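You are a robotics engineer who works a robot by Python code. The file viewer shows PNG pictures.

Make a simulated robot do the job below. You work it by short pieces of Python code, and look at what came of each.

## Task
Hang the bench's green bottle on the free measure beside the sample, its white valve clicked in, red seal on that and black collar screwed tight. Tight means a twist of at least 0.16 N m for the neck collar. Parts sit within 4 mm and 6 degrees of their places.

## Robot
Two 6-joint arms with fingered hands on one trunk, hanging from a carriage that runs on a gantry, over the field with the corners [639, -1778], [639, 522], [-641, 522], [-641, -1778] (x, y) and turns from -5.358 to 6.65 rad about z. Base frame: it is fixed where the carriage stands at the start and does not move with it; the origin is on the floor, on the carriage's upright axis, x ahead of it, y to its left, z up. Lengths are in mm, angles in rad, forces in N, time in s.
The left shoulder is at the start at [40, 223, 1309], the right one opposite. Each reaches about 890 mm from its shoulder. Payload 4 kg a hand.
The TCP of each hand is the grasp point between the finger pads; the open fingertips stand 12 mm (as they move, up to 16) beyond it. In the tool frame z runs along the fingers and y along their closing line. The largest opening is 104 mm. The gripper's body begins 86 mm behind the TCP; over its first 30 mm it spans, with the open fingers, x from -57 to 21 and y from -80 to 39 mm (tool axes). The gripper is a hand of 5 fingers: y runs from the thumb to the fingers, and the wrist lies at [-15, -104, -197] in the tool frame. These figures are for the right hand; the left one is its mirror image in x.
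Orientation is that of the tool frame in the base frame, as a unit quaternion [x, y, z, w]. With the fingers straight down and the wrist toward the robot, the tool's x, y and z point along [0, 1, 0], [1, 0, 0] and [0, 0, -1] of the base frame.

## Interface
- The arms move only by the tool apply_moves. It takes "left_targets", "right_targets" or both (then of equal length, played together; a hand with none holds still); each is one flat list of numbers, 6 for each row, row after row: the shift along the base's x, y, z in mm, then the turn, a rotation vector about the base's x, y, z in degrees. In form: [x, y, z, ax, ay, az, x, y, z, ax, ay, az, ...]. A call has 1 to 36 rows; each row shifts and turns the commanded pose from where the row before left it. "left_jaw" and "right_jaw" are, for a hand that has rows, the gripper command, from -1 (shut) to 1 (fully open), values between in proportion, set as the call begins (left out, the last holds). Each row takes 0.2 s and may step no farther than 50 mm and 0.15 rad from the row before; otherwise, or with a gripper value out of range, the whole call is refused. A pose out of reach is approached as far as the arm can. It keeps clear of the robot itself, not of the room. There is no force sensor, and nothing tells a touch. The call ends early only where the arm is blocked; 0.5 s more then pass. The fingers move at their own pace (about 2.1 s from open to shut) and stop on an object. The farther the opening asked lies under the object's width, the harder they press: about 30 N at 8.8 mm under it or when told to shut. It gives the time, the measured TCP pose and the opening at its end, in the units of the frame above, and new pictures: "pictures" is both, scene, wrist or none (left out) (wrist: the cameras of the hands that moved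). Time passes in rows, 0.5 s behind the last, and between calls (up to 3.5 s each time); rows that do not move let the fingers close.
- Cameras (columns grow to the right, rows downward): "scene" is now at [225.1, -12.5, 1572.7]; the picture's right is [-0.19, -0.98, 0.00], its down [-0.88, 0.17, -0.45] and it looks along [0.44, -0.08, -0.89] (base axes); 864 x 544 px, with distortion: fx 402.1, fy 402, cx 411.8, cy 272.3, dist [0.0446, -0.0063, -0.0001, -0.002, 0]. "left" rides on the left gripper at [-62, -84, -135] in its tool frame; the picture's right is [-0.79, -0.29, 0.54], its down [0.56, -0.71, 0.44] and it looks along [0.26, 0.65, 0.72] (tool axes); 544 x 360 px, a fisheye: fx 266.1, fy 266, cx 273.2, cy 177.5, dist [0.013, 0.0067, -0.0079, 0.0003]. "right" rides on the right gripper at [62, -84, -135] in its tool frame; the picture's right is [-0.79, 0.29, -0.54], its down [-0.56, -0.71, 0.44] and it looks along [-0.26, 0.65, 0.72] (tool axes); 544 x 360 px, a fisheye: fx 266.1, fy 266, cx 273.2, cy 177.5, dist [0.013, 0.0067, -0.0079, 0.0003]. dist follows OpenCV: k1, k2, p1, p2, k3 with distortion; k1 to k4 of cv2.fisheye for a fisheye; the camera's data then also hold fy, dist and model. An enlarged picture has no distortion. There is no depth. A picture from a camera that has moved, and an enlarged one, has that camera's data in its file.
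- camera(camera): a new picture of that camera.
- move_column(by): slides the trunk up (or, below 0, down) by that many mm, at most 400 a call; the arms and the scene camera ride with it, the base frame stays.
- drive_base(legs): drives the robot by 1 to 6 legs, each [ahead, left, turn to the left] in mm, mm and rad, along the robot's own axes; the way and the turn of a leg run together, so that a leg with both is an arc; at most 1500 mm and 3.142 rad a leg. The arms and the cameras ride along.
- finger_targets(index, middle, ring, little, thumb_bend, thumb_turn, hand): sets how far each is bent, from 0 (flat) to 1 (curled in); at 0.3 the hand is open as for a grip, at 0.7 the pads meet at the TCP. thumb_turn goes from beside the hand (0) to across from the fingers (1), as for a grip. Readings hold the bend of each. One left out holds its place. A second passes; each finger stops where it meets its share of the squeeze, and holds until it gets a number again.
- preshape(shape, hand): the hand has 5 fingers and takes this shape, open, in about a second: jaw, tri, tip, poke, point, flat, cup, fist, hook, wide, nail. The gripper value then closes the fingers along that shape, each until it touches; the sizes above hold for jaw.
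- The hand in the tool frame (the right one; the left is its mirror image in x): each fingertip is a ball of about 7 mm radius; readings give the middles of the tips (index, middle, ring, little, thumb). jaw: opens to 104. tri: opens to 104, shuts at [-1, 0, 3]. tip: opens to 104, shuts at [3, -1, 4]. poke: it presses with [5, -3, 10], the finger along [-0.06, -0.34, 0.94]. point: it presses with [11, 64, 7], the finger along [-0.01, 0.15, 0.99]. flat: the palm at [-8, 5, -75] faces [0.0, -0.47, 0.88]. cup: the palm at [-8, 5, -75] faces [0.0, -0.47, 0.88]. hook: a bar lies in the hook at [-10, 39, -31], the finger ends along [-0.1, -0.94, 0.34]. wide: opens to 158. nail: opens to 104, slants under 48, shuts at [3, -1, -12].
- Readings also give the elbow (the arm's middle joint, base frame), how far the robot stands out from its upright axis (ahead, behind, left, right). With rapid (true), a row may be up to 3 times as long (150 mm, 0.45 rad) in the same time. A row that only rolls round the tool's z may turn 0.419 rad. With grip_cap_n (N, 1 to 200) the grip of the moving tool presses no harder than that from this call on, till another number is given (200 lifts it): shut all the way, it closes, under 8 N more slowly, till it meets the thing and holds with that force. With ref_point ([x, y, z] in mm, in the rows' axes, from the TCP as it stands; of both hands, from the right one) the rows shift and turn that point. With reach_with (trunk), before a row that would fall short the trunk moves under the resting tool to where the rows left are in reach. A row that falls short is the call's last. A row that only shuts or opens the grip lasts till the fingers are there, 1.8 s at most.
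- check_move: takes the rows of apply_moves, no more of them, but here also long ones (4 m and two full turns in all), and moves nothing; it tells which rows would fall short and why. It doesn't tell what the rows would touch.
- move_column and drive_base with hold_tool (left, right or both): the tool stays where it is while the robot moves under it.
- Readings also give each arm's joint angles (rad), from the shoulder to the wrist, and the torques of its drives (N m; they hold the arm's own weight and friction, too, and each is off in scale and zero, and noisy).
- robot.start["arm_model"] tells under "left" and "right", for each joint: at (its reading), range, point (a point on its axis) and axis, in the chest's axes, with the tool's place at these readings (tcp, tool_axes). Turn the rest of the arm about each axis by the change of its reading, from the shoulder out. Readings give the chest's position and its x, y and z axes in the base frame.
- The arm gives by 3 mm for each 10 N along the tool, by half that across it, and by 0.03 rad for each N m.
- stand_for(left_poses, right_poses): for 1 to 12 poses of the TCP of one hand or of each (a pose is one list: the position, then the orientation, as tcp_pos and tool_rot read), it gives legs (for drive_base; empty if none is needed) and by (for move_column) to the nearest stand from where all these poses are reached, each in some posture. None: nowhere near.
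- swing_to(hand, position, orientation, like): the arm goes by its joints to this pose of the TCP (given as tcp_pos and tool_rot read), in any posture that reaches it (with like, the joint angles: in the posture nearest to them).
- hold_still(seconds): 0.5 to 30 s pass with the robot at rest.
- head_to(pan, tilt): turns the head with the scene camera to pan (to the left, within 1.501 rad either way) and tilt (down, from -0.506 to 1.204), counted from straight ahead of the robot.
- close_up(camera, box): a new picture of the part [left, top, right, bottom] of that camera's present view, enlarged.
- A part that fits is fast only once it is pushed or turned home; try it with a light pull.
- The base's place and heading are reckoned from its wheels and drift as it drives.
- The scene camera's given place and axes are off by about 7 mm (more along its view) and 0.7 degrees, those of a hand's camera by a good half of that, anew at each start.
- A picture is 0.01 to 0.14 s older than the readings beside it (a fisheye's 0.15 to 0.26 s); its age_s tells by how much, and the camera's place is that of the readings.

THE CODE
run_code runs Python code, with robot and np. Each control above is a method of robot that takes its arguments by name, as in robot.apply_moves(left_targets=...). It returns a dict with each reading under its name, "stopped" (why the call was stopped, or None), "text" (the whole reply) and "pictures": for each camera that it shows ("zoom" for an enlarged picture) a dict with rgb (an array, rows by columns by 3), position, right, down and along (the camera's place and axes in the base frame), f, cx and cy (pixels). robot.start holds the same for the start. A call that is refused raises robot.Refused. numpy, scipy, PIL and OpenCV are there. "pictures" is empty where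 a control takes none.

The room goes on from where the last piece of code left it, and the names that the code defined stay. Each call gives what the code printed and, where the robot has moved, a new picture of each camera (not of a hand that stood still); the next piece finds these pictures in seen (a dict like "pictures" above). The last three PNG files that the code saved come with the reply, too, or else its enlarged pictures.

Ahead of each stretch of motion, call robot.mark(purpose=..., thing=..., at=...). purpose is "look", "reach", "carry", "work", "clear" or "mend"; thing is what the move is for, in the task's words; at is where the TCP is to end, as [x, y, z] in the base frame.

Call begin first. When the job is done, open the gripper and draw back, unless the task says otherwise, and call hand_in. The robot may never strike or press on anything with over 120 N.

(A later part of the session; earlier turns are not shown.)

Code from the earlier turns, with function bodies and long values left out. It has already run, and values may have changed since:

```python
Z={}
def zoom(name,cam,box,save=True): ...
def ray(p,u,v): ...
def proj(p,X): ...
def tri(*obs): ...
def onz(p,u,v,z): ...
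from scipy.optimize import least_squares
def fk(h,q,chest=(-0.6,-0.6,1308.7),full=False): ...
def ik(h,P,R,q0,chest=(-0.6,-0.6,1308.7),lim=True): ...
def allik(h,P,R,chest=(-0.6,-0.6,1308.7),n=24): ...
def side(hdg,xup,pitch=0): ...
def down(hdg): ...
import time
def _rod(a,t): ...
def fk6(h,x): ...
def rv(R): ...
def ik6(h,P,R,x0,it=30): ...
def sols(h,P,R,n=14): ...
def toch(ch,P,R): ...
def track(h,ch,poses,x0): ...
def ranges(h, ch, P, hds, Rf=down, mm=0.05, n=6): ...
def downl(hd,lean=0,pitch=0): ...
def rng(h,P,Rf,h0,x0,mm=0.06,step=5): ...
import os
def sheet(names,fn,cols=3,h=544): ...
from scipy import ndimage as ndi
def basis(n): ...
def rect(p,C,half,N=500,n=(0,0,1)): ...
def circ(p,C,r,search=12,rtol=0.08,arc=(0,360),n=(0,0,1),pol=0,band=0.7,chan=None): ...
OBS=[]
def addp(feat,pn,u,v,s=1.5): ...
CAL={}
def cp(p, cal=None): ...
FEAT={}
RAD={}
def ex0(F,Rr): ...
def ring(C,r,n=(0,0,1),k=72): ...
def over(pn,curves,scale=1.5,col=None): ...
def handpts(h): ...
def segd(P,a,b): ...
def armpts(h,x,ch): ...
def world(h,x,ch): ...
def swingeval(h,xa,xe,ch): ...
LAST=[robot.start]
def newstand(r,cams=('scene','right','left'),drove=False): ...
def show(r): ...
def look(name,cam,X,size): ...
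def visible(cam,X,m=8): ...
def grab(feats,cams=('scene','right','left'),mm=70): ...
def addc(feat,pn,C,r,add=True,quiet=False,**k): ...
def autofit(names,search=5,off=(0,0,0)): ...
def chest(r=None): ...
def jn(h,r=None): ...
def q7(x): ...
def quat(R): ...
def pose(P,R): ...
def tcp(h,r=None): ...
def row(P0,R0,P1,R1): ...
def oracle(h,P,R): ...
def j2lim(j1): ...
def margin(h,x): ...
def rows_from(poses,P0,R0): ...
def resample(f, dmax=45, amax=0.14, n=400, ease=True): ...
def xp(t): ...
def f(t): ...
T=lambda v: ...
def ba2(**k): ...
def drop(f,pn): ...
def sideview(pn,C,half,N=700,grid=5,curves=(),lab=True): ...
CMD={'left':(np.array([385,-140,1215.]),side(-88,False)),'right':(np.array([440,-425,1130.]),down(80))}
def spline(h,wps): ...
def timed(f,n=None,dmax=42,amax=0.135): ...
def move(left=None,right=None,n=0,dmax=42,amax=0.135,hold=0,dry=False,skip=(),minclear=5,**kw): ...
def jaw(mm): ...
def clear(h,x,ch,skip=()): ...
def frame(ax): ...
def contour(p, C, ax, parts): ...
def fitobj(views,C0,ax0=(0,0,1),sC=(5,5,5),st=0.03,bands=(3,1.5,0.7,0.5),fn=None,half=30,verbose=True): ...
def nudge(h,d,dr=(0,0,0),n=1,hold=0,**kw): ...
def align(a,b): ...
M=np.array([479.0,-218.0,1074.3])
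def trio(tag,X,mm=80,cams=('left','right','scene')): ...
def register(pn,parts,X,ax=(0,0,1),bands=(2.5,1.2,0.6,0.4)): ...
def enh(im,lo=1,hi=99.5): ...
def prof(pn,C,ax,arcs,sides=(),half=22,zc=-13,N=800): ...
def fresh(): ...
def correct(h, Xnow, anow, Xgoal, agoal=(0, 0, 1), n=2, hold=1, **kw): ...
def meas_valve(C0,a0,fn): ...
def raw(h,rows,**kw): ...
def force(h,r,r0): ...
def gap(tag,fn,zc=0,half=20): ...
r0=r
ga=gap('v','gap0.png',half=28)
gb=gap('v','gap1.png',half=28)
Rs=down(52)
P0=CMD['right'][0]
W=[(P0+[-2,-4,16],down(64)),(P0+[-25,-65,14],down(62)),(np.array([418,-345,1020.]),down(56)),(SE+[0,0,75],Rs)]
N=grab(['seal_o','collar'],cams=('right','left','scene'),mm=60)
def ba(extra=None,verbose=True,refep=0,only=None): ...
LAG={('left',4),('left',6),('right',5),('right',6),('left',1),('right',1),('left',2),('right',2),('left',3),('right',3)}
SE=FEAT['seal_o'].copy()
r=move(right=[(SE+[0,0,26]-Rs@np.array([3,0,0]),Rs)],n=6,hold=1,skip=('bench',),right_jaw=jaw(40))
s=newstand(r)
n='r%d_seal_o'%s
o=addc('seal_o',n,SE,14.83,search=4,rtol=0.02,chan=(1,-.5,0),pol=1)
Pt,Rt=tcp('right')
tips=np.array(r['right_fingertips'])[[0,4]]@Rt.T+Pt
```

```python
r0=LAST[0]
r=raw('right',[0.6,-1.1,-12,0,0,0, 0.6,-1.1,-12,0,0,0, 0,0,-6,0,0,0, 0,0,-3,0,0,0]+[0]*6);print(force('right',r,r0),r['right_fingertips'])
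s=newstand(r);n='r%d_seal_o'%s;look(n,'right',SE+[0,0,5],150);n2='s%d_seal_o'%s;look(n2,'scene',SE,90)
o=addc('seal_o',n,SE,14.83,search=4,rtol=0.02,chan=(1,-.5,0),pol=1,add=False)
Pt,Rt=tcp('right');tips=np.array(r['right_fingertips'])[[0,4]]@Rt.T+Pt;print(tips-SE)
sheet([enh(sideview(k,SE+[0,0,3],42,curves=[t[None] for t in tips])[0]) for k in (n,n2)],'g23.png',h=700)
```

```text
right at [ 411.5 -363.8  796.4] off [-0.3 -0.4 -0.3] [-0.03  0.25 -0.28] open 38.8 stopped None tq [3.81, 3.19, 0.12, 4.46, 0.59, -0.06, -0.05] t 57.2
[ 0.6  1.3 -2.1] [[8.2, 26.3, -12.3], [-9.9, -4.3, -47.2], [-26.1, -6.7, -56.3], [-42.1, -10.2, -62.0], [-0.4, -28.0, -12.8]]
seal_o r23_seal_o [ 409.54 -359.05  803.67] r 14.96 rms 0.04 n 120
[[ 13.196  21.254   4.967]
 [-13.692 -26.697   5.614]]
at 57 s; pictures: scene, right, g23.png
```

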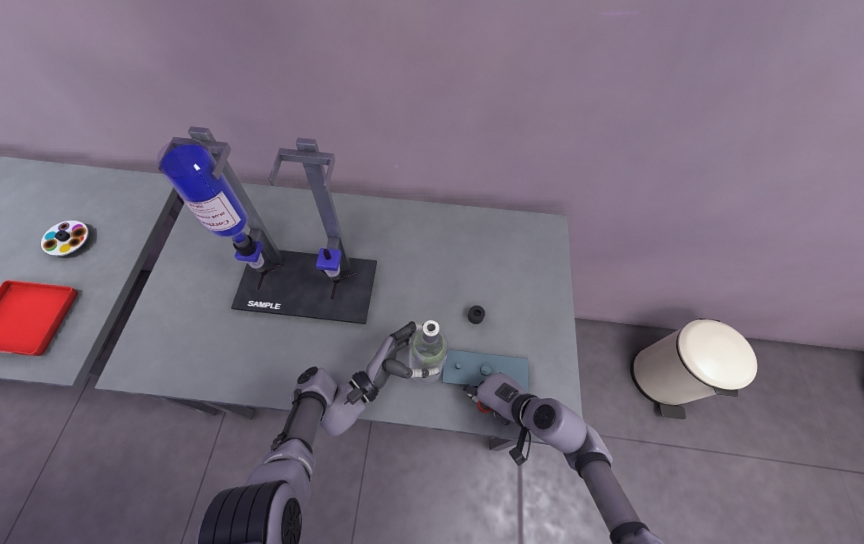

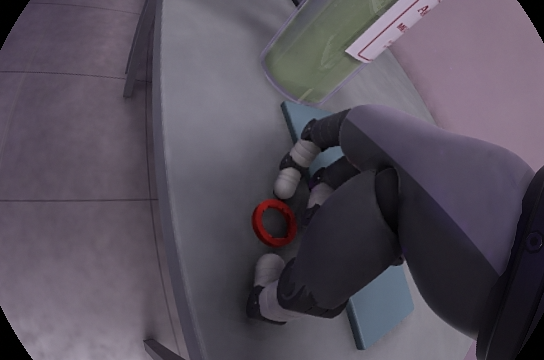

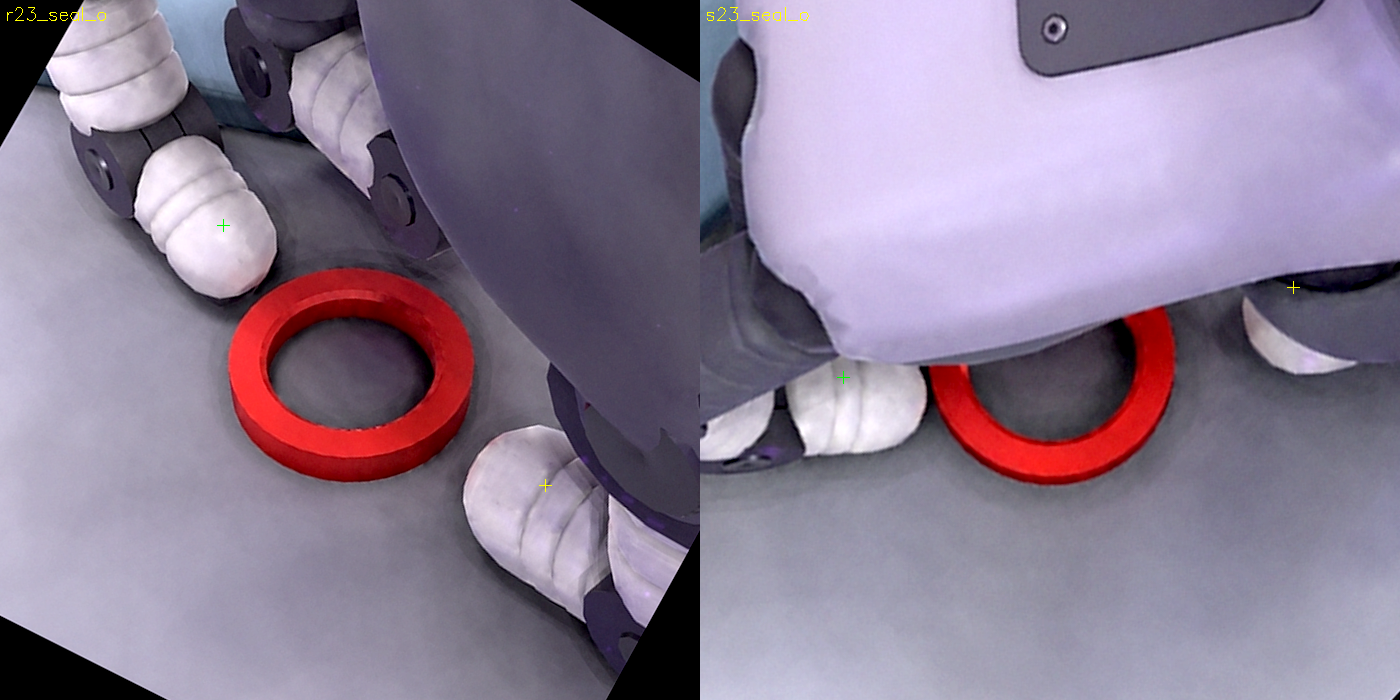

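```python
r=raw('right',[0.6,2.0,-2.0,0,0,0]);print(force('right',r,r0))
r=raw('right',[0]*6,right_jaw=-1,grip_cap_n=5);print(r['right_fingertips'])
if r['right_opening']>31: r=raw('right',[0]*6);print(r['right_fingertips'])
robot.mark(purpose='carry',thing='red seal',at=(M+[0,0,0]).round().tolist())
if 15<r['right_opening']<=31: r=raw('right',[0,0,8,0,0,0]*3+[0]*6);print(r['right_fingertips'])
s=newstand(r);Pt,Rt=tcp('right');X=Pt+Rt@np.array([4,0,-7]);n='r%d_seal'%s;look(n,'right',X,130);n2='s%d_seal'%s;look(n2,'scene',X,90)
sheet([enh(sideview(k,X,38)[0]) for k in (n,n2)],'g24.png',h=700)
```

```text
right at [ 411.5 -361.   796.7] off [-0.9  0.4  2. ] [ 0.07  0.22 -0.28] open 38.8 stopped None tq [4.05, 2.99, 0.12, 3.93, 0.54, 0.0, -0.09] t 57.9
[ 1.4  2.1 -4.1]
right at [ 411.6 -361.   796.3] off [-0.8  0.4  1.6] [-0.03  0.25 -0.28] open 31.1 stopped None tq [3.9, 3.94, 0.02, 4.07, 0.43, 0.06, -0.03] t 58.6
[[7.6, 19.6, -11.8], [-9.9, -4.3, -47.2], [-26.1, -6.7, -56.3], [-42.1, -10.2, -62.0], [-0.2, -22.3, -13.4]]
right at [ 411.6 -361.3  796.3] off [-0.8  0.1  1.6] [-0.03  0.25 -0.28] open 25.1 stopped None tq [3.5, 3.77, 0.07, 4.04, 0.49, 0.01, -0.06] t 59.3
[[6.8, 17.8, -12.3], [-10.2, -3.7, -49.8], [-26.3, -6.7, -59.3], [-41.9, -10.3, -65.4], [1.3, -20.7, -14.6]]
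right at [ 410.1 -363.   819. ] off [-2.3 -1.6  0.3] [-0.03  0.25 -0.28] open 22.6 stopped None tq [3.95, 4.19, -0.05, 4.55, 0.71, -0.11, -0.09] t 60.6
[[7.2, 16.8, -12.0], [-10.4, -3.2, -56.7], [-27.1, -4.5, -63.4], [-42.3, -8.5, -68.7], [-0.6, -20.6, -13.2]]
at 61 s; pictures: scene, right, g24.png
```

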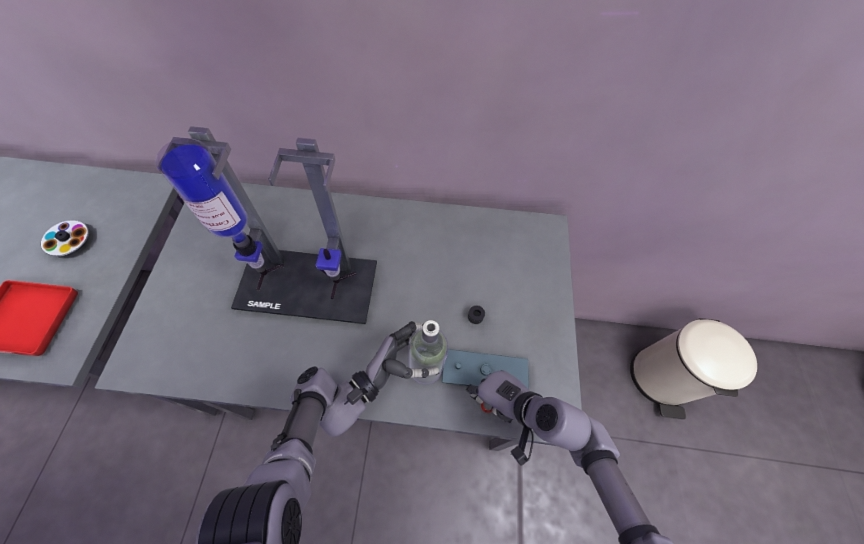

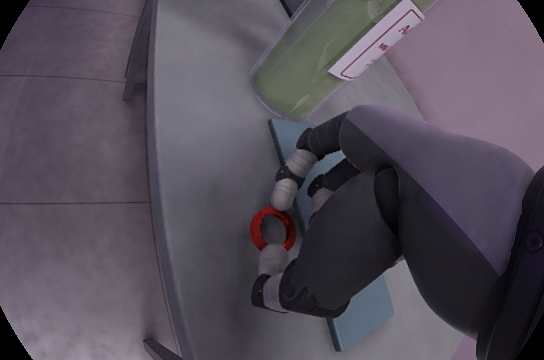

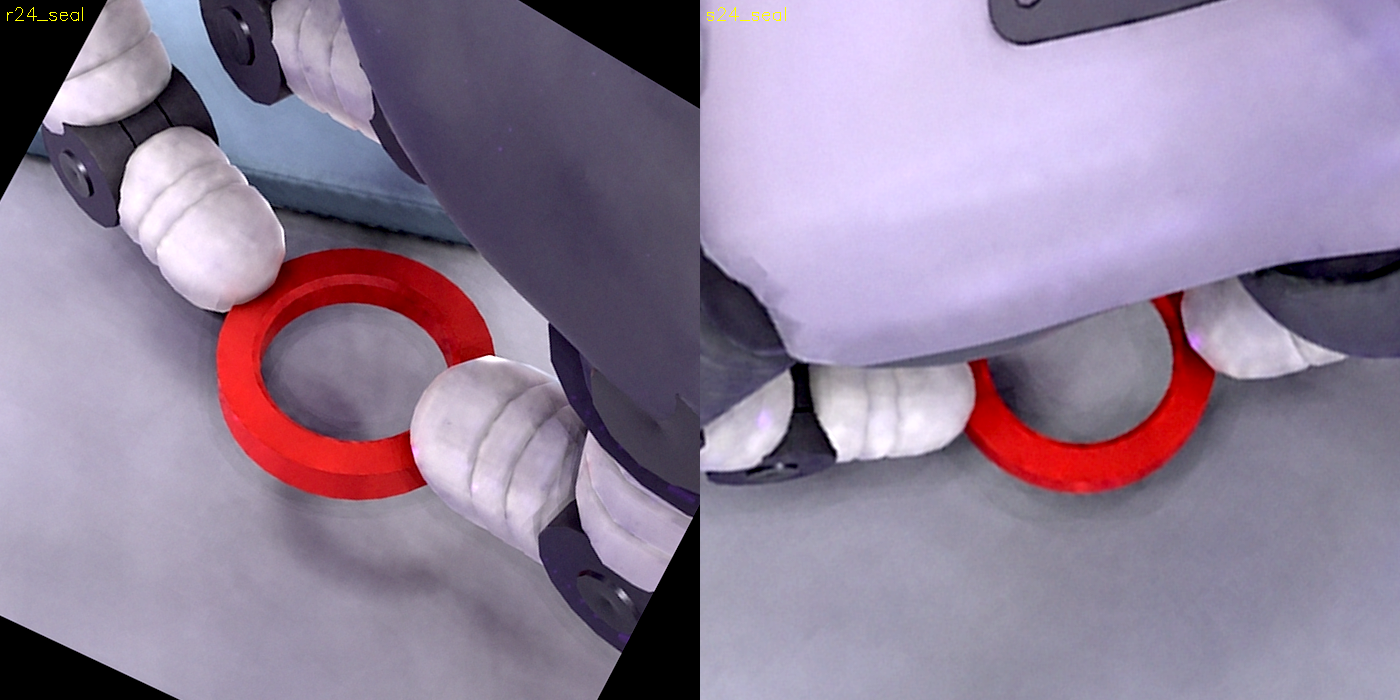

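```python
SR=[('arc',0,14.81,-100,15),('arc',0,14.81,115,200),('arc',-4,14.81,-70,15),('arc',0,10.9,-90,15)]
o=circ(cp(Z['r24_seal']),X+[0,0,0],14.81,search=4,rtol=0.03,chan=(1,-.5,0),pol=1);print(o['C'],o['r'])
Cg=cp(Z['r24_seal'])['position']+(o['C']-cp(Z['r24_seal'])['position'])*14.81/o['r']
Cse,ase,ims=fitobj([('r24_seal',SR)],Cg,sC=(3,3,3),st=0.06,bands=(1,0.7,0.5,0.4),half=22)
c_t=Rt.T@(Cse-Pt);a_t=Rt.T@ase;print(c_t,a_t)
R1=down(62);M=np.array([478.8,-218.2,1074.4])
P1=M+[0,0,7+4+8]-R1@c_t;P0=CMD['right'][0]
ok=np.degrees(np.arccos(-a_t[2]))<8
if ok:
    W=[(P0+[0,0,40],Rs),(np.array([420,-345,1000.]),down(55)),(np.array([448,-290,1092.]),down(60)),(P1+[-6,-15,5],R1),(P1,R1)]
    r=move(right=W,n=15,hold=2,skip=('bench','neck'));print(r['right_fingertips'])
    s=newstand(r);ns=trio('m',M+[0,0,10],95)
    sheet([enh(sideview(n,M+[0,0,10],32)[0]) for n in ns],'g25.png',h=660)
else: sheet(ims,'g25.png')
```

```text
[ 403.234 -362.551  826.012] 15.036142096589764
C [ 406.75 -360.71  820.75] axis [-0.067 -0.108  0.992] tilt 7.30 med res 0.09 n 69
[ 4.051 -0.28  -1.732] [-0.011 -0.129 -0.992]
right rows 15 margin 0.20 err 0.0 ('body', 35) end [ 0.14  0.06  1.89 -2.66  1.54  2.49]
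right at [ 481.1 -220.2 1090.1] off [-1.4 -0.3 -1.6] [-0.11  0.03 -0.13] open 22.6 q [ 0.136  0.052  1.899 -2.663  1.534  2.485]
stopped None chest [14.4, -268.8, 1490.1] t 64.5
[[7.2, 16.8, -12.0], [-10.4, -3.2, -56.7], [-27.1, -4.5, -63.4], [-42.3, -8.5, -68.7], [-0.6, -20.6, -13.2]]
at 64 s; pictures: scene, right, g25.png
```

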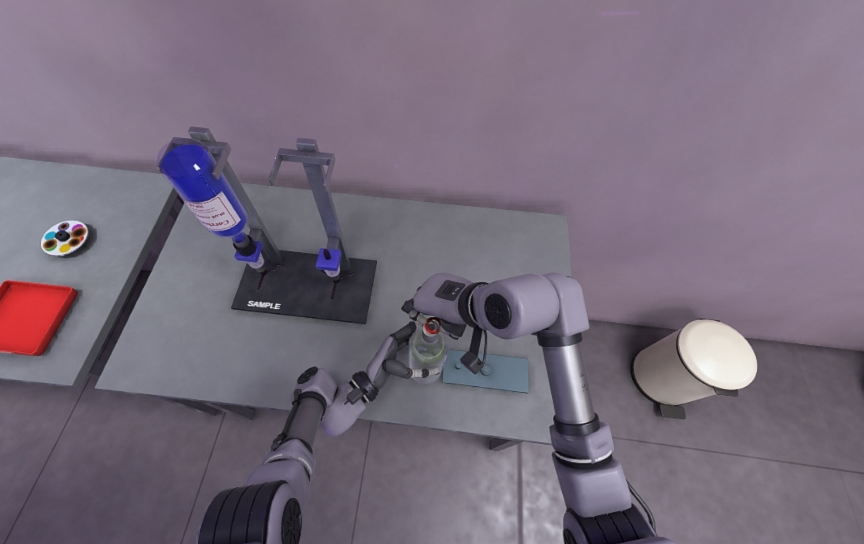

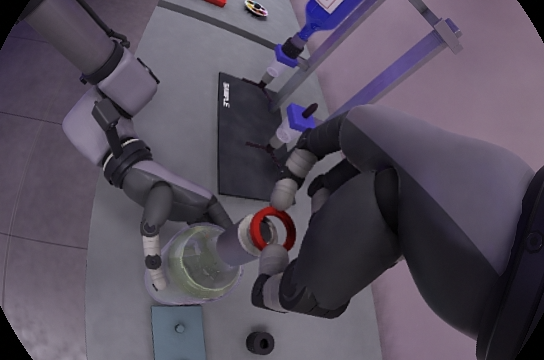

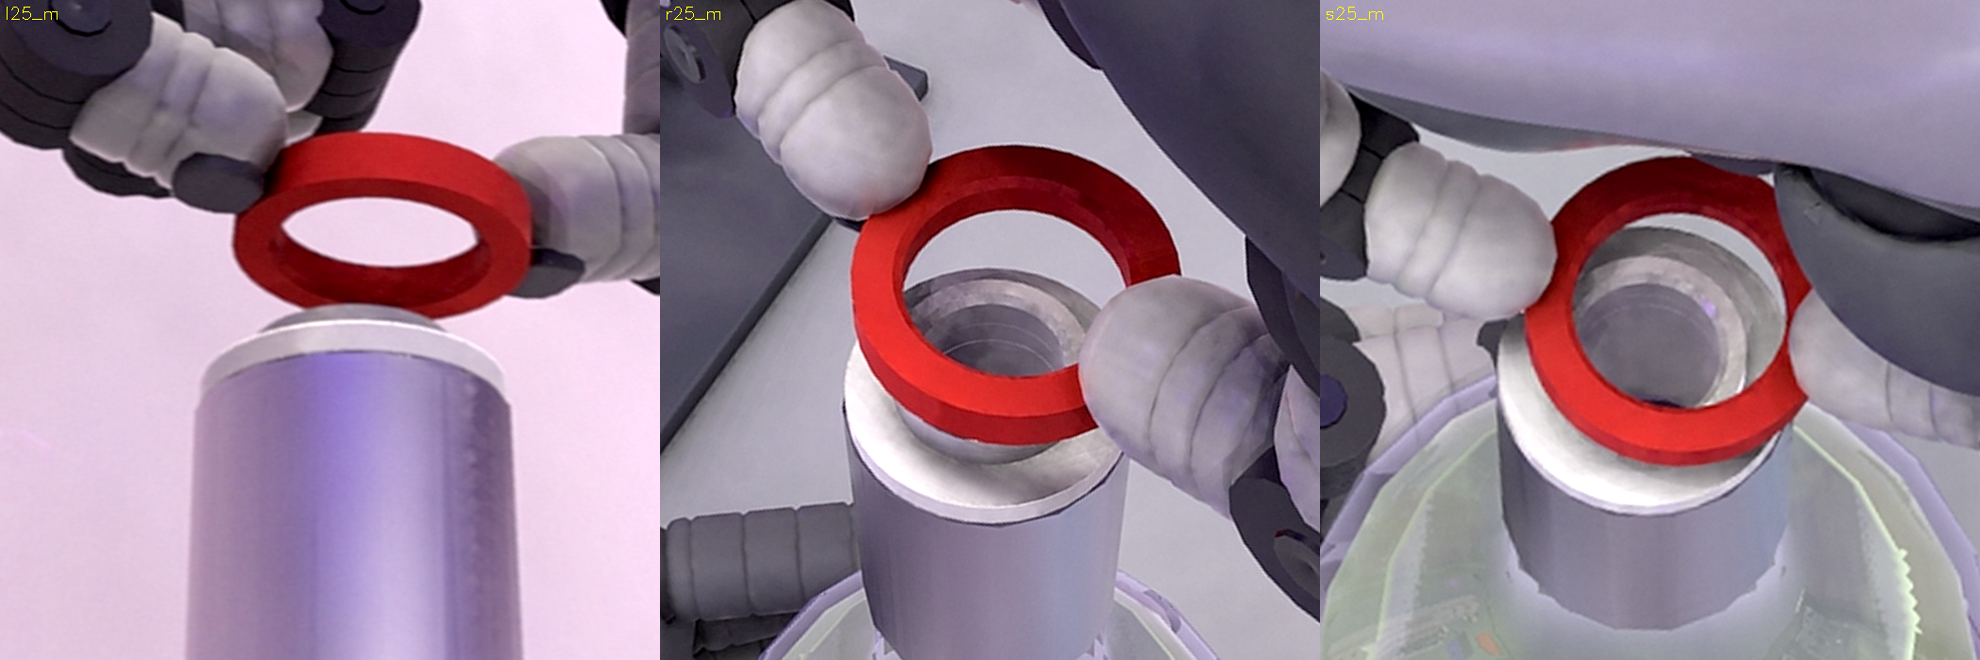

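```python
NL2=[('side',-32,-2,14.72),('arc',0,14.72,-70,70),('arc',3,14.58,-70,70)]
NR2=[('side',-30,-10,14.72),('arc',3,14.58,-80,40),('arc',0,14.72,-70,40)];NS2=[('side',-28,-8,14.72),('arc',3,14.58,-80,30),('arc',7,9.82,110,220)]
def reg3(ns,parts):
    ims=[]
    for n,p_ in zip(ns,parts):
        if p_ is None: continue
        register(n,p_,M,bands=(3.5,2,1,0.5));k=(Z[n]['cam'],Z[n]['stand']);c0=CAL[k].copy()
        C,a,im=fitobj([(n,p_)],M,sC=(0.4,0.4,0.4),st=0.002,bands=(0.8,0.4),verbose=False)
        q=cp(Z[n]);CAL[k]=c0+np.r_[np.stack([q['right'],q['down'],q['along']])@(M-C),0,0,0];ims+=im
    return ims
ims=reg3(ns,(NL2,NR2,NS2))
def seal_parts(T): return ([('arc',0,14.81,-25,50),('arc',-T,14.81,-40,130),('arc',-T,14.81,-130,-80),('arc',-T,10.2,-70,70),('arc',0,10.2,140,220)],
  [('arc',0,14.81,-100,15),('arc',0,14.81,115,200),('arc',-T,14.81,-70,15),('arc',-T,10.2,130,230)],[('arc',0,14.81,-70,50),('arc',-T,14.81,-50,40),('arc',-T,10.2,130,230),('arc',0,14.81,175,230)])
Pt,Rt=tcp('right')
for T in (4,5):
    Cse,ase,i2=fitobj(list(zip(ns,seal_parts(T))),M+[-0.8,-2.3,19.5],Rt@a_t,sC=(3,3,3),st=0.08,bands=(1.5,1,0.7,0.5,0.4),half=22);print(T,Cse-M)
    if T==4: i1=i2
sheet([enh(i) for i in ims+i1+i2],'f25.png',cols=3,h=500)
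```

```text
reg l25_m [2.59 0.36 0.14]
reg r25_m [ 1.43  0.66 -0.96]
reg s25_m [  5.    -0.57 -11.57]
C [ 479.22 -220.71 1093.72] axis [-0.033 -0.178  0.984] tilt 3.63 med res 0.15 n 179
4 [ 0.422 -2.511 19.323]
C [ 478.2  -221.01 1093.03] axis [-0.1   -0.161  0.982] tilt 3.83 med res 0.14 n 174
5 [-0.601 -2.813 18.626]
at 64 s; pictures: f25.png
```

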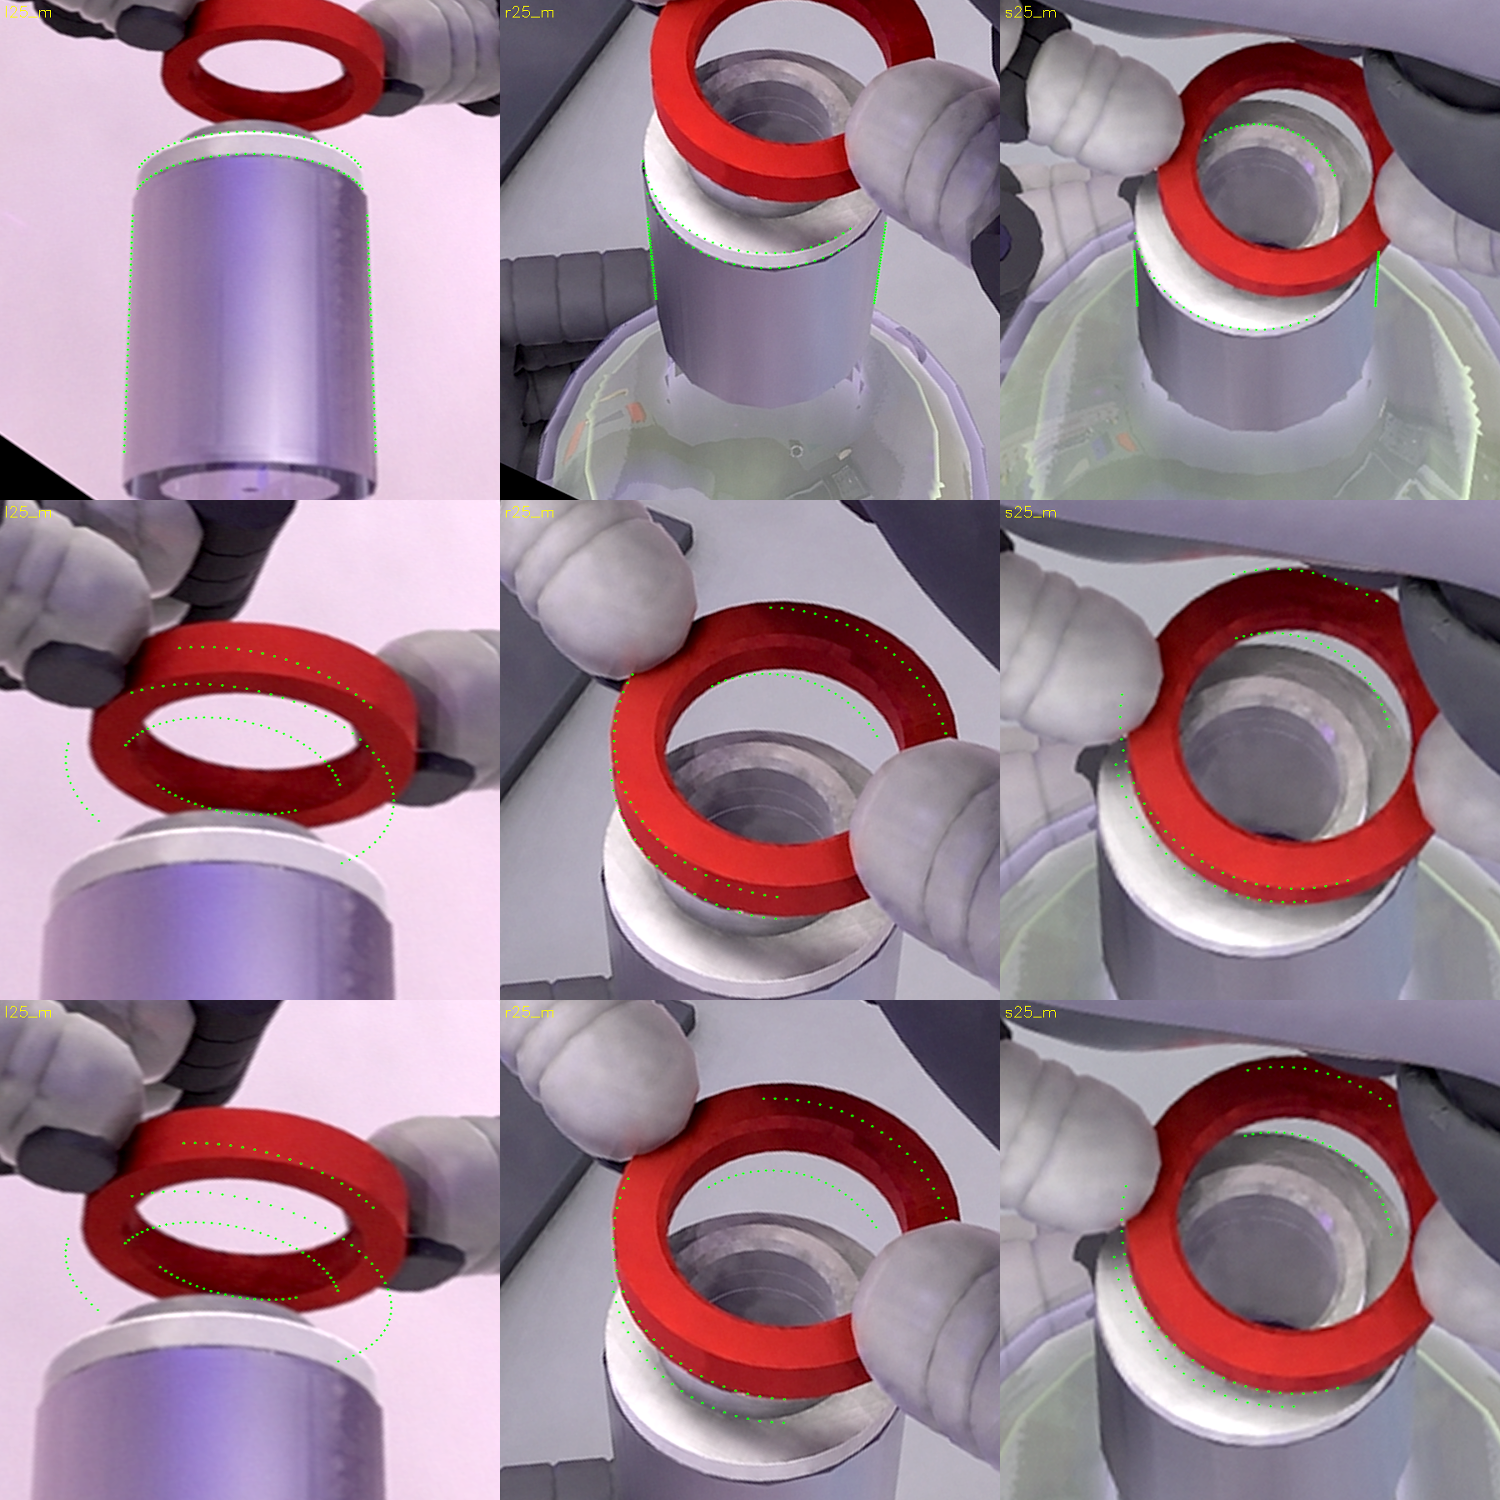

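```python
def reg3(ns,parts,X=None,ax=(0,0,1)):
    ims=[];X=M if X is None else X
    for n,p_ in zip(ns,parts):
        if p_ is None: continue
        k=(Z[n]['cam'],Z[n]['stand']);CAL[k]=np.zeros(6);tot=np.zeros(3)
        for bands,sc in (((3.5,2,1,0.5),0.8),((0.8,0.4),0.4)):
            C,a,im=fitobj([(n,p_)],X,ax,sC=(sc,sc,sc),st=0.002,bands=bands,verbose=False)
            q=cp(Z[n]);d=X-C;u=frame(X-q['position']);d=d-u*(d@u)*(1 if k[0]=='scene' else 0.7)
            CAL[k]=CAL[k]+np.r_[np.stack([q['right'],q['down'],q['along']])@d,0,0,0];tot+=d
        print('reg',n,tot.round(2));ims+=im
    return ims
ims=reg3(ns,(NL2,NR2,NS2));out=[]
for T in (4,5):
    Cse,ase,i2=fitobj(list(zip(ns,seal_parts(T))),M+[-0.8,-4.0,21.3],(-0.06,-0.09,1),sC=(3,3,3),st=0.08,bands=(1.5,1,0.7,0.5,0.4),half=22);print(T,Cse-M);out+=i2
sheet([enh(i) for i in out],'f25.png',cols=3,h=560)
```

```text
reg l25_m [1.9  1.08 0.18]
reg r25_m [ 1.02  0.44 -0.27]
reg s25_m [ 0.92 -0.48  0.34]
C [ 477.62 -221.17 1096.69] axis [-0.122  0.015  0.992] tilt 6.97 med res 0.10 n 233
4 [-1.184 -2.972 22.285]
C [ 477.86 -221.34 1097.24] axis [-0.104 -0.022  0.994] tilt 4.65 med res 0.09 n 217
5 [-0.941 -3.14  22.843]
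at 64 s; pictures: f25.png
```

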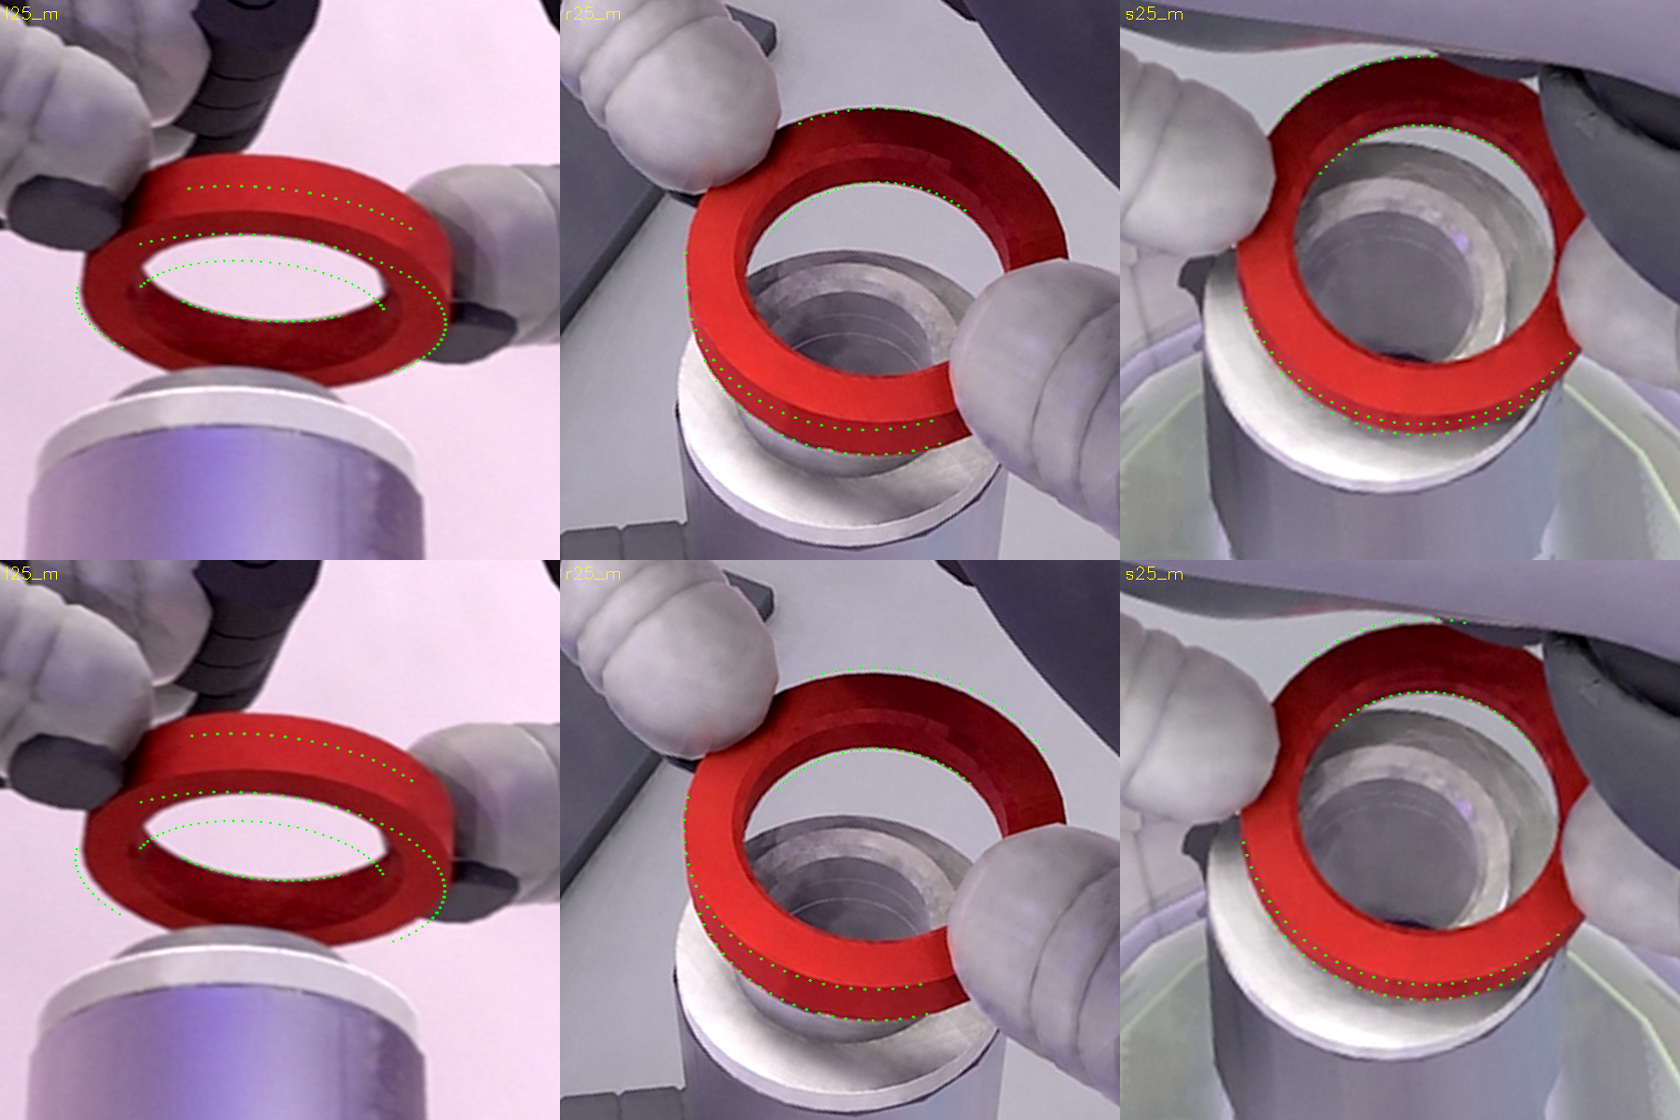

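```python
from scipy.optimize import minimize
def edgefit(views,C0,a0,dC=2.0,dt=0.08,ns_=14,seed=0):
    PV=[(cp(Z[pn]),parts) for pn,parts in views];G={}
    for i,(p,_) in enumerate(PV):
        f=np.sqrt(p['rgb'].astype(np.float32)+4)*16;m=np.sqrt(sum(ndi.gaussian_gradient_magnitude(f[...,k],1.0)**2 for k in range(3)))
        ppm=np.linalg.norm(proj(p,C0+np.array(p['right']))-proj(p,C0));m=np.minimum(m,np.percentile(m,97))/np.percentile(m,97)
        G[i]=[ndi.gaussian_filter(m,s_*ppm) for s_ in (0.7,0.2)]
    a0=frame(np.array(a0,float));e1,e2,_=basis(a0);get=lambda x:(C0+x[:3],frame(a0+x[3]*e1/15+x[4]*e2/15))
    def cost(x,l):
        t=0
        for i,(p,parts) in enumerate(PV):
            uv=proj(p,contour(p,*get(x),parts)[0]);t-=ndi.map_coordinates(G[i][l],[uv[:,1],uv[:,0]],order=1).mean()
        return t
    rs=np.random.RandomState(seed);best=[]
    for k in range(ns_):
        x=np.r_[rs.randn(3)*dC,rs.randn(2)*dt*15]*0.6*(k>0)
        for l in (0,1): x=minimize(cost,x,args=(l,),method='Nelder-Mead',options=dict(maxfev=170,xatol=0.05,fatol=1e-3,initial_simplex=x+np.vstack([np.zeros(5),np.eye(5)*(0.8,0.3)[l]]))).x
        best.append((cost(x,1),x))
    best.sort(key=lambda b:b[0]);print([round(b[0],2) for b in best[:6]]);return get(best[0][1])
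out=[];t0=time.time()
for T in (4,4.6):
    vs=list(zip(ns,seal_parts(T)));C0,a0=edgefit(vs,M+[-1.0,-3.6,23],(-0.02,-0.1,1),dC=1.0,dt=0.05,ns_=6)
    Cse,ase,i2=fitobj(vs,C0,a0,sC=(3,3,3),st=0.08,bands=(0.6,0.4),half=22);print(T,Cse-M,time.time()-t0);out+=i2
sheet([enh(i) for i in out],'f25.png',cols=3,h=560)
```

```text
[np.float32(-2.03), np.float32(-2.03), np.float32(-2.03), np.float32(-2.03), np.float32(-2.03), np.float32(-2.03)]
C [ 477.48 -221.55 1097.8 ] axis [-0.035 -0.056  0.998] tilt 0.56 med res 0.11 n 281
4 [-1.323 -3.349 23.399] 2.0965726375579834
[np.float32(-1.99), np.float32(-1.99), np.float32(-1.99), np.float32(-1.99), np.float32(-1.99), np.float32(-1.99)]
C [ 477.47 -221.56 1097.91] axis [-0.049 -0.074  0.996] tilt 0.22 med res 0.12 n 287
4.6 [-1.331 -3.357 23.514] 4.237534046173096
at 64 s; pictures: f25.png
```

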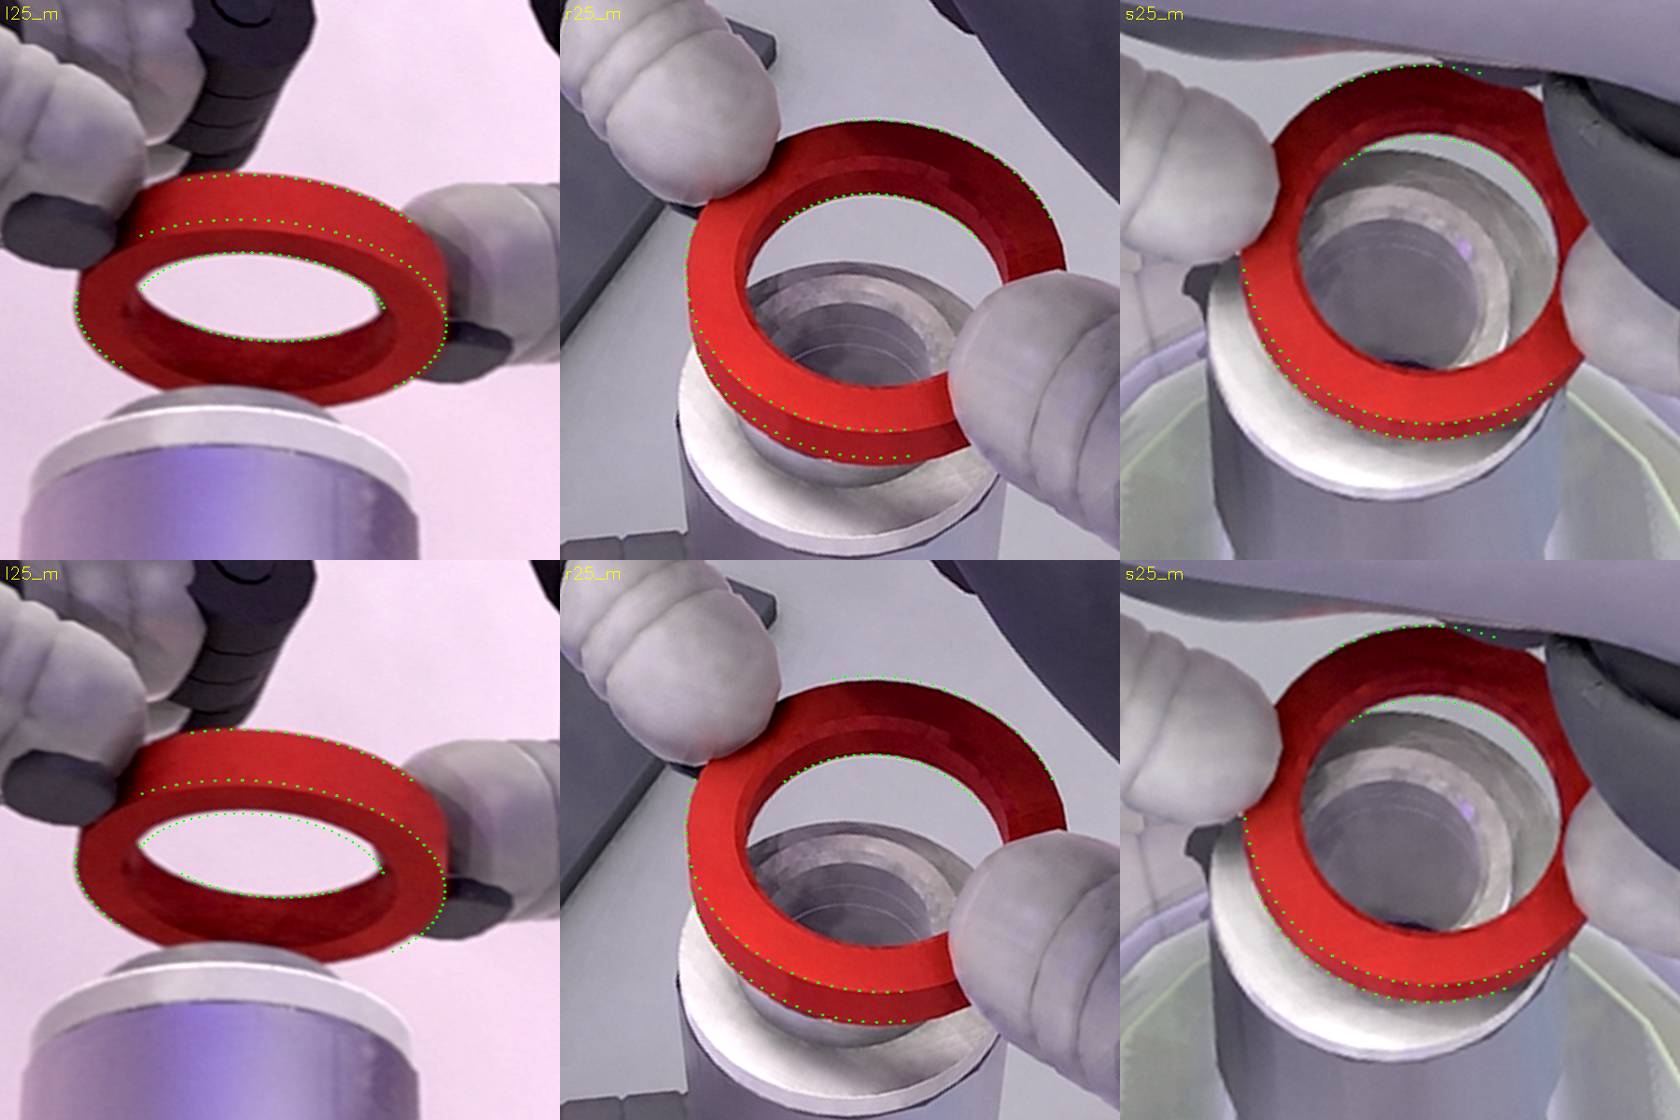

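```python
ase=frame(np.array([-0.05,-0.075,1]));T=4.8
r=correct('right',Cse-T*ase,ase,M+[0,0,9.8],hold=2);print(r['right_fingertips'])
s=newstand(r);ns=trio('m',M+[0,0,8],90)
NS2=[('side',-28,-8,14.72),('arc',3,14.58,-40,20),('arc',7,8.0,120,220),('arc',-35.3,14.72,-70,70)]
NR2=[('side',-30,-12,14.72),('arc',3,14.58,-70,20),('arc',0,14.72,-70,30)]
ims=reg3(ns,(NL2,NR2,NS2))
def seal_parts(T): return ([('arc',0,14.81,-25,50),('arc',-T,14.81,-40,90),('arc',-T,14.81,-100,-75),('arc',-T+0.7,10.25,-70,70)],
  [('arc',0,14.81,-100,15),('arc',0,14.81,115,200),('arc',-T,14.81,-70,15),('arc',-0.7,10.25,-70,15)],[('arc',0,14.81,-70,50),('arc',-T,14.81,-50,40),('arc',-0.7,10.25,-60,60),('arc',0,14.81,180,230)])
vs=list(zip(ns,seal_parts(T)));C0,a0=edgefit(vs,M+[0,0,14.2],(0,0,1),dC=1.2,dt=0.04,ns_=8)
Cse,ase,i2=fitobj(vs,C0,a0,sC=(3,3,3),st=0.08,bands=(0.6,0.4),half=22);print(Cse-M,Cse-T*ase-M)
sheet([enh(i) for i in ims+i2],'f26.png',cols=3,h=560)
```

```text
right at [ 483.  -216.5 1081.5] off [-0.4  0.6 -1. ] [-0.11 -0.11 -0.04] open 22.6 stopped None tq [9.44, -0.63, 0.09, 5.13, 0.81, -0.37, -0.04] t 65.8
[[7.2, 16.8, -12.0], [-10.4, -3.2, -56.7], [-27.1, -4.5, -63.4], [-42.3, -8.5, -68.7], [-0.6, -20.6, -13.2]]
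reg l26_m [ 2.27  0.75 -0.15]
reg r26_m [ 0.45 -0.84 -1.95]
reg s26_m [-0.8  -0.58 -0.28]
[np.float32(-1.7), np.float32(-1.67), np.float32(-1.67), np.float32(-1.67), np.float32(-1.67), np.float32(-1.67)]
C [ 477.62 -218.   1085.1 ] axis [-0.343  0.012  0.939] tilt 0.01 med res 0.15 n 208
[-1.184  0.195 10.695] [0.46  0.139 6.186]
at 66 s; pictures: scene, right, f26.png
```

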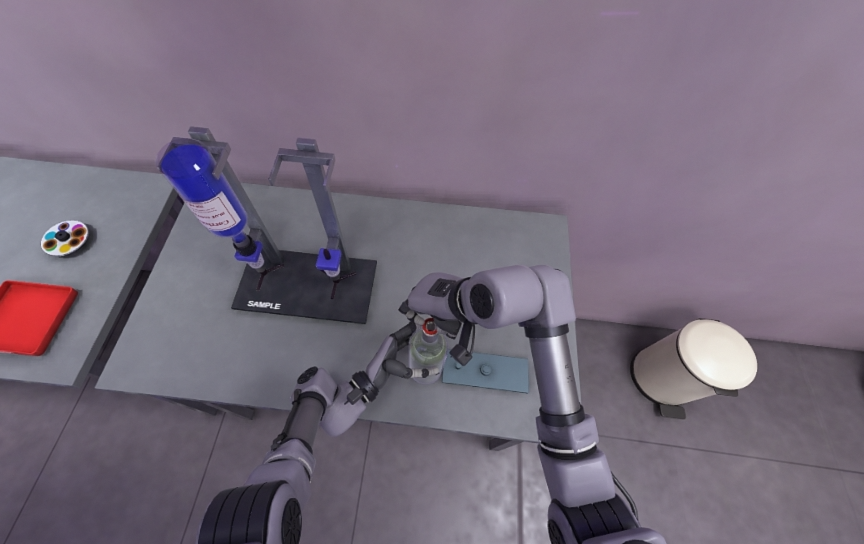

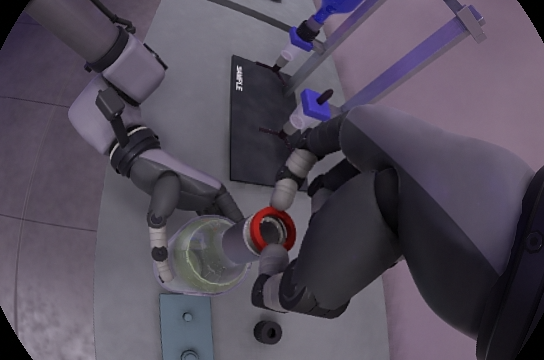

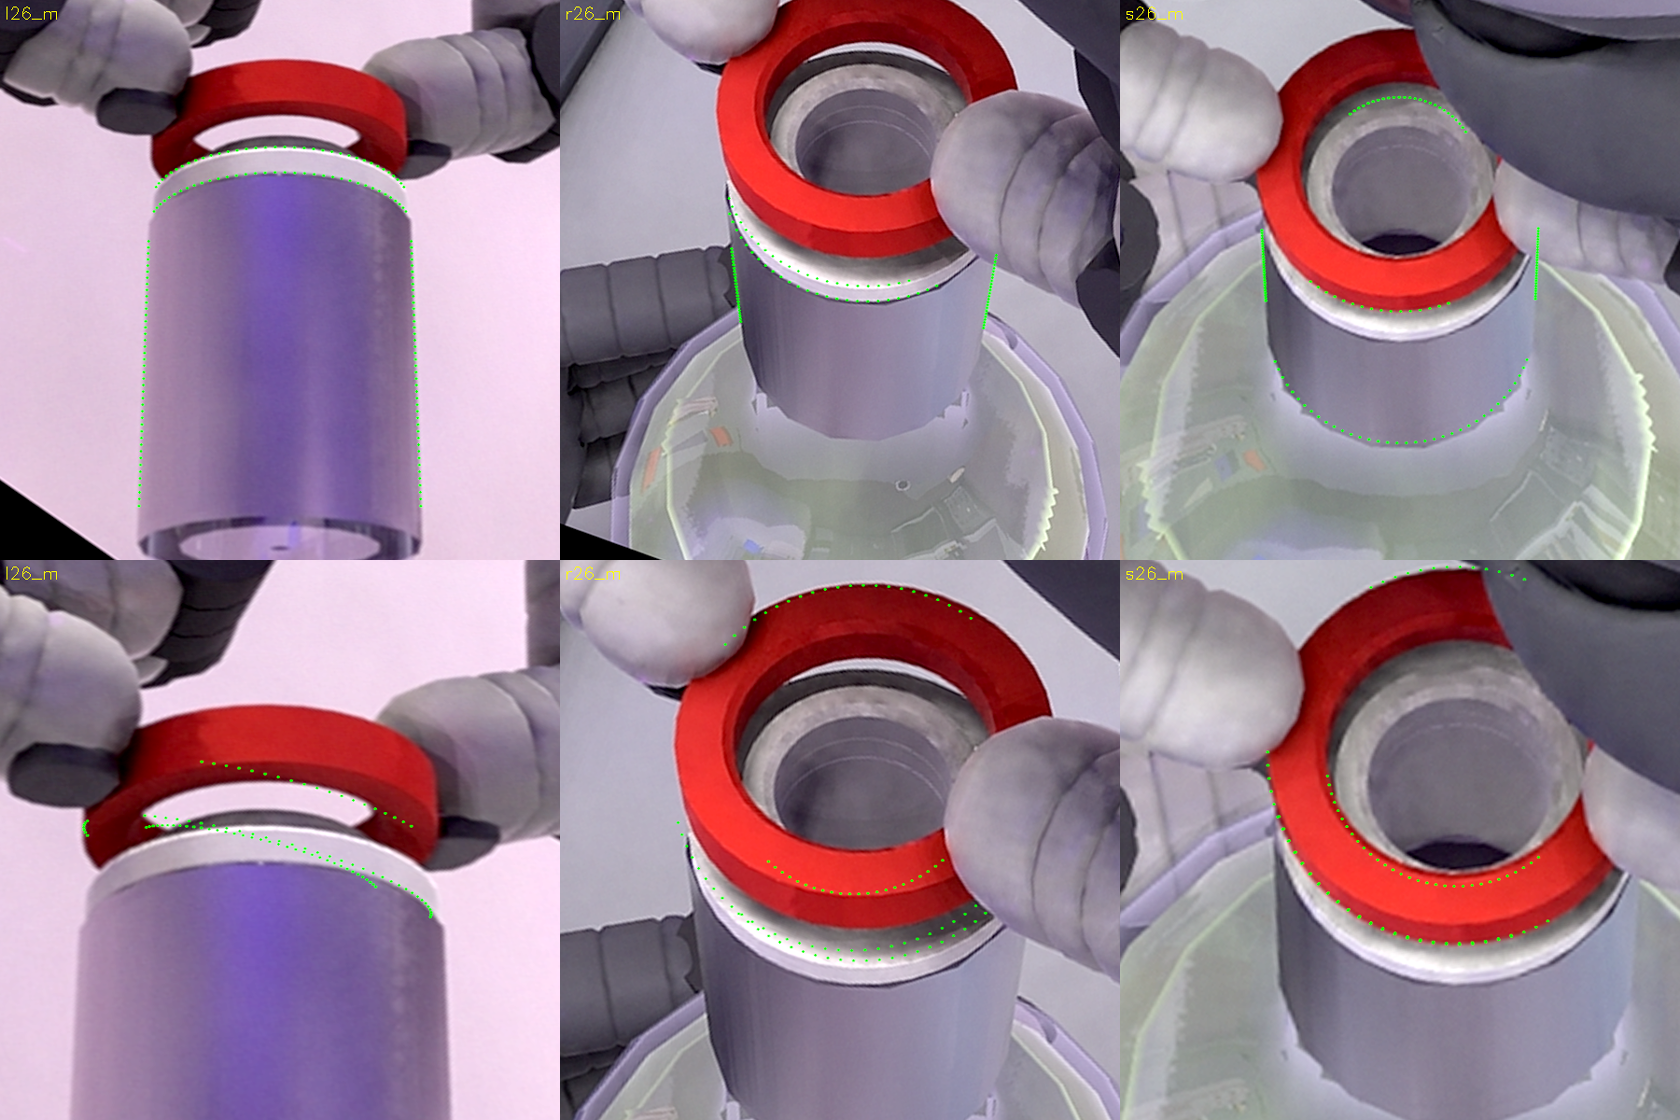

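```python
NS2=[('side',-28,-8,14.72),('arc',3,14.58,-40,30),('arc',0,14.72,-50,50),('arc',6,7.0,120,220)]
k=('scene',s);ims=reg3(ns[2:],(NS2,))
Cse,ase,i2=fitobj(vs[:2],M+[0,0,14.5],(0,0,1),sC=(1,1,1),st=0.02,bands=(0.9,0.6,0.4),half=22);print(Cse-M,Cse-T*ase-M)
Cse,ase,i3=fitobj(vs,Cse,ase,sC=(1,1,1),st=0.02,bands=(0.6,0.4),half=22);print(Cse-M,Cse-T*ase-M)
sheet([enh(i) for i in i3+ims],'f26.png',cols=4,h=480)
```

```text
code44:9: RuntimeWarning: invalid value encountered in sqrt
  zz=np.linspace(s[1],s[2],max(4,int(abs(s[2]-s[1])/(0.7 if abs(s[2]-s[1])<45 else 3))));ca=s[3]/D;sa=np.sqrt(1-ca*ca)
reg s26_m [-0.21 -0.59 -0.07]
C [ 478.87 -218.15 1087.92] axis [0.006 0.019 1.   ] tilt 1.18 med res 0.07 n 186
[ 0.071  0.051 13.515] [ 0.04  -0.043  8.716]
C [ 478.84 -218.21 1087.93] axis [0.005 0.018 1.   ] tilt 0.11 med res 0.08 n 205
[ 0.044 -0.007 13.534] [ 0.021 -0.096  8.735]
at 66 s; pictures: f26.png
```

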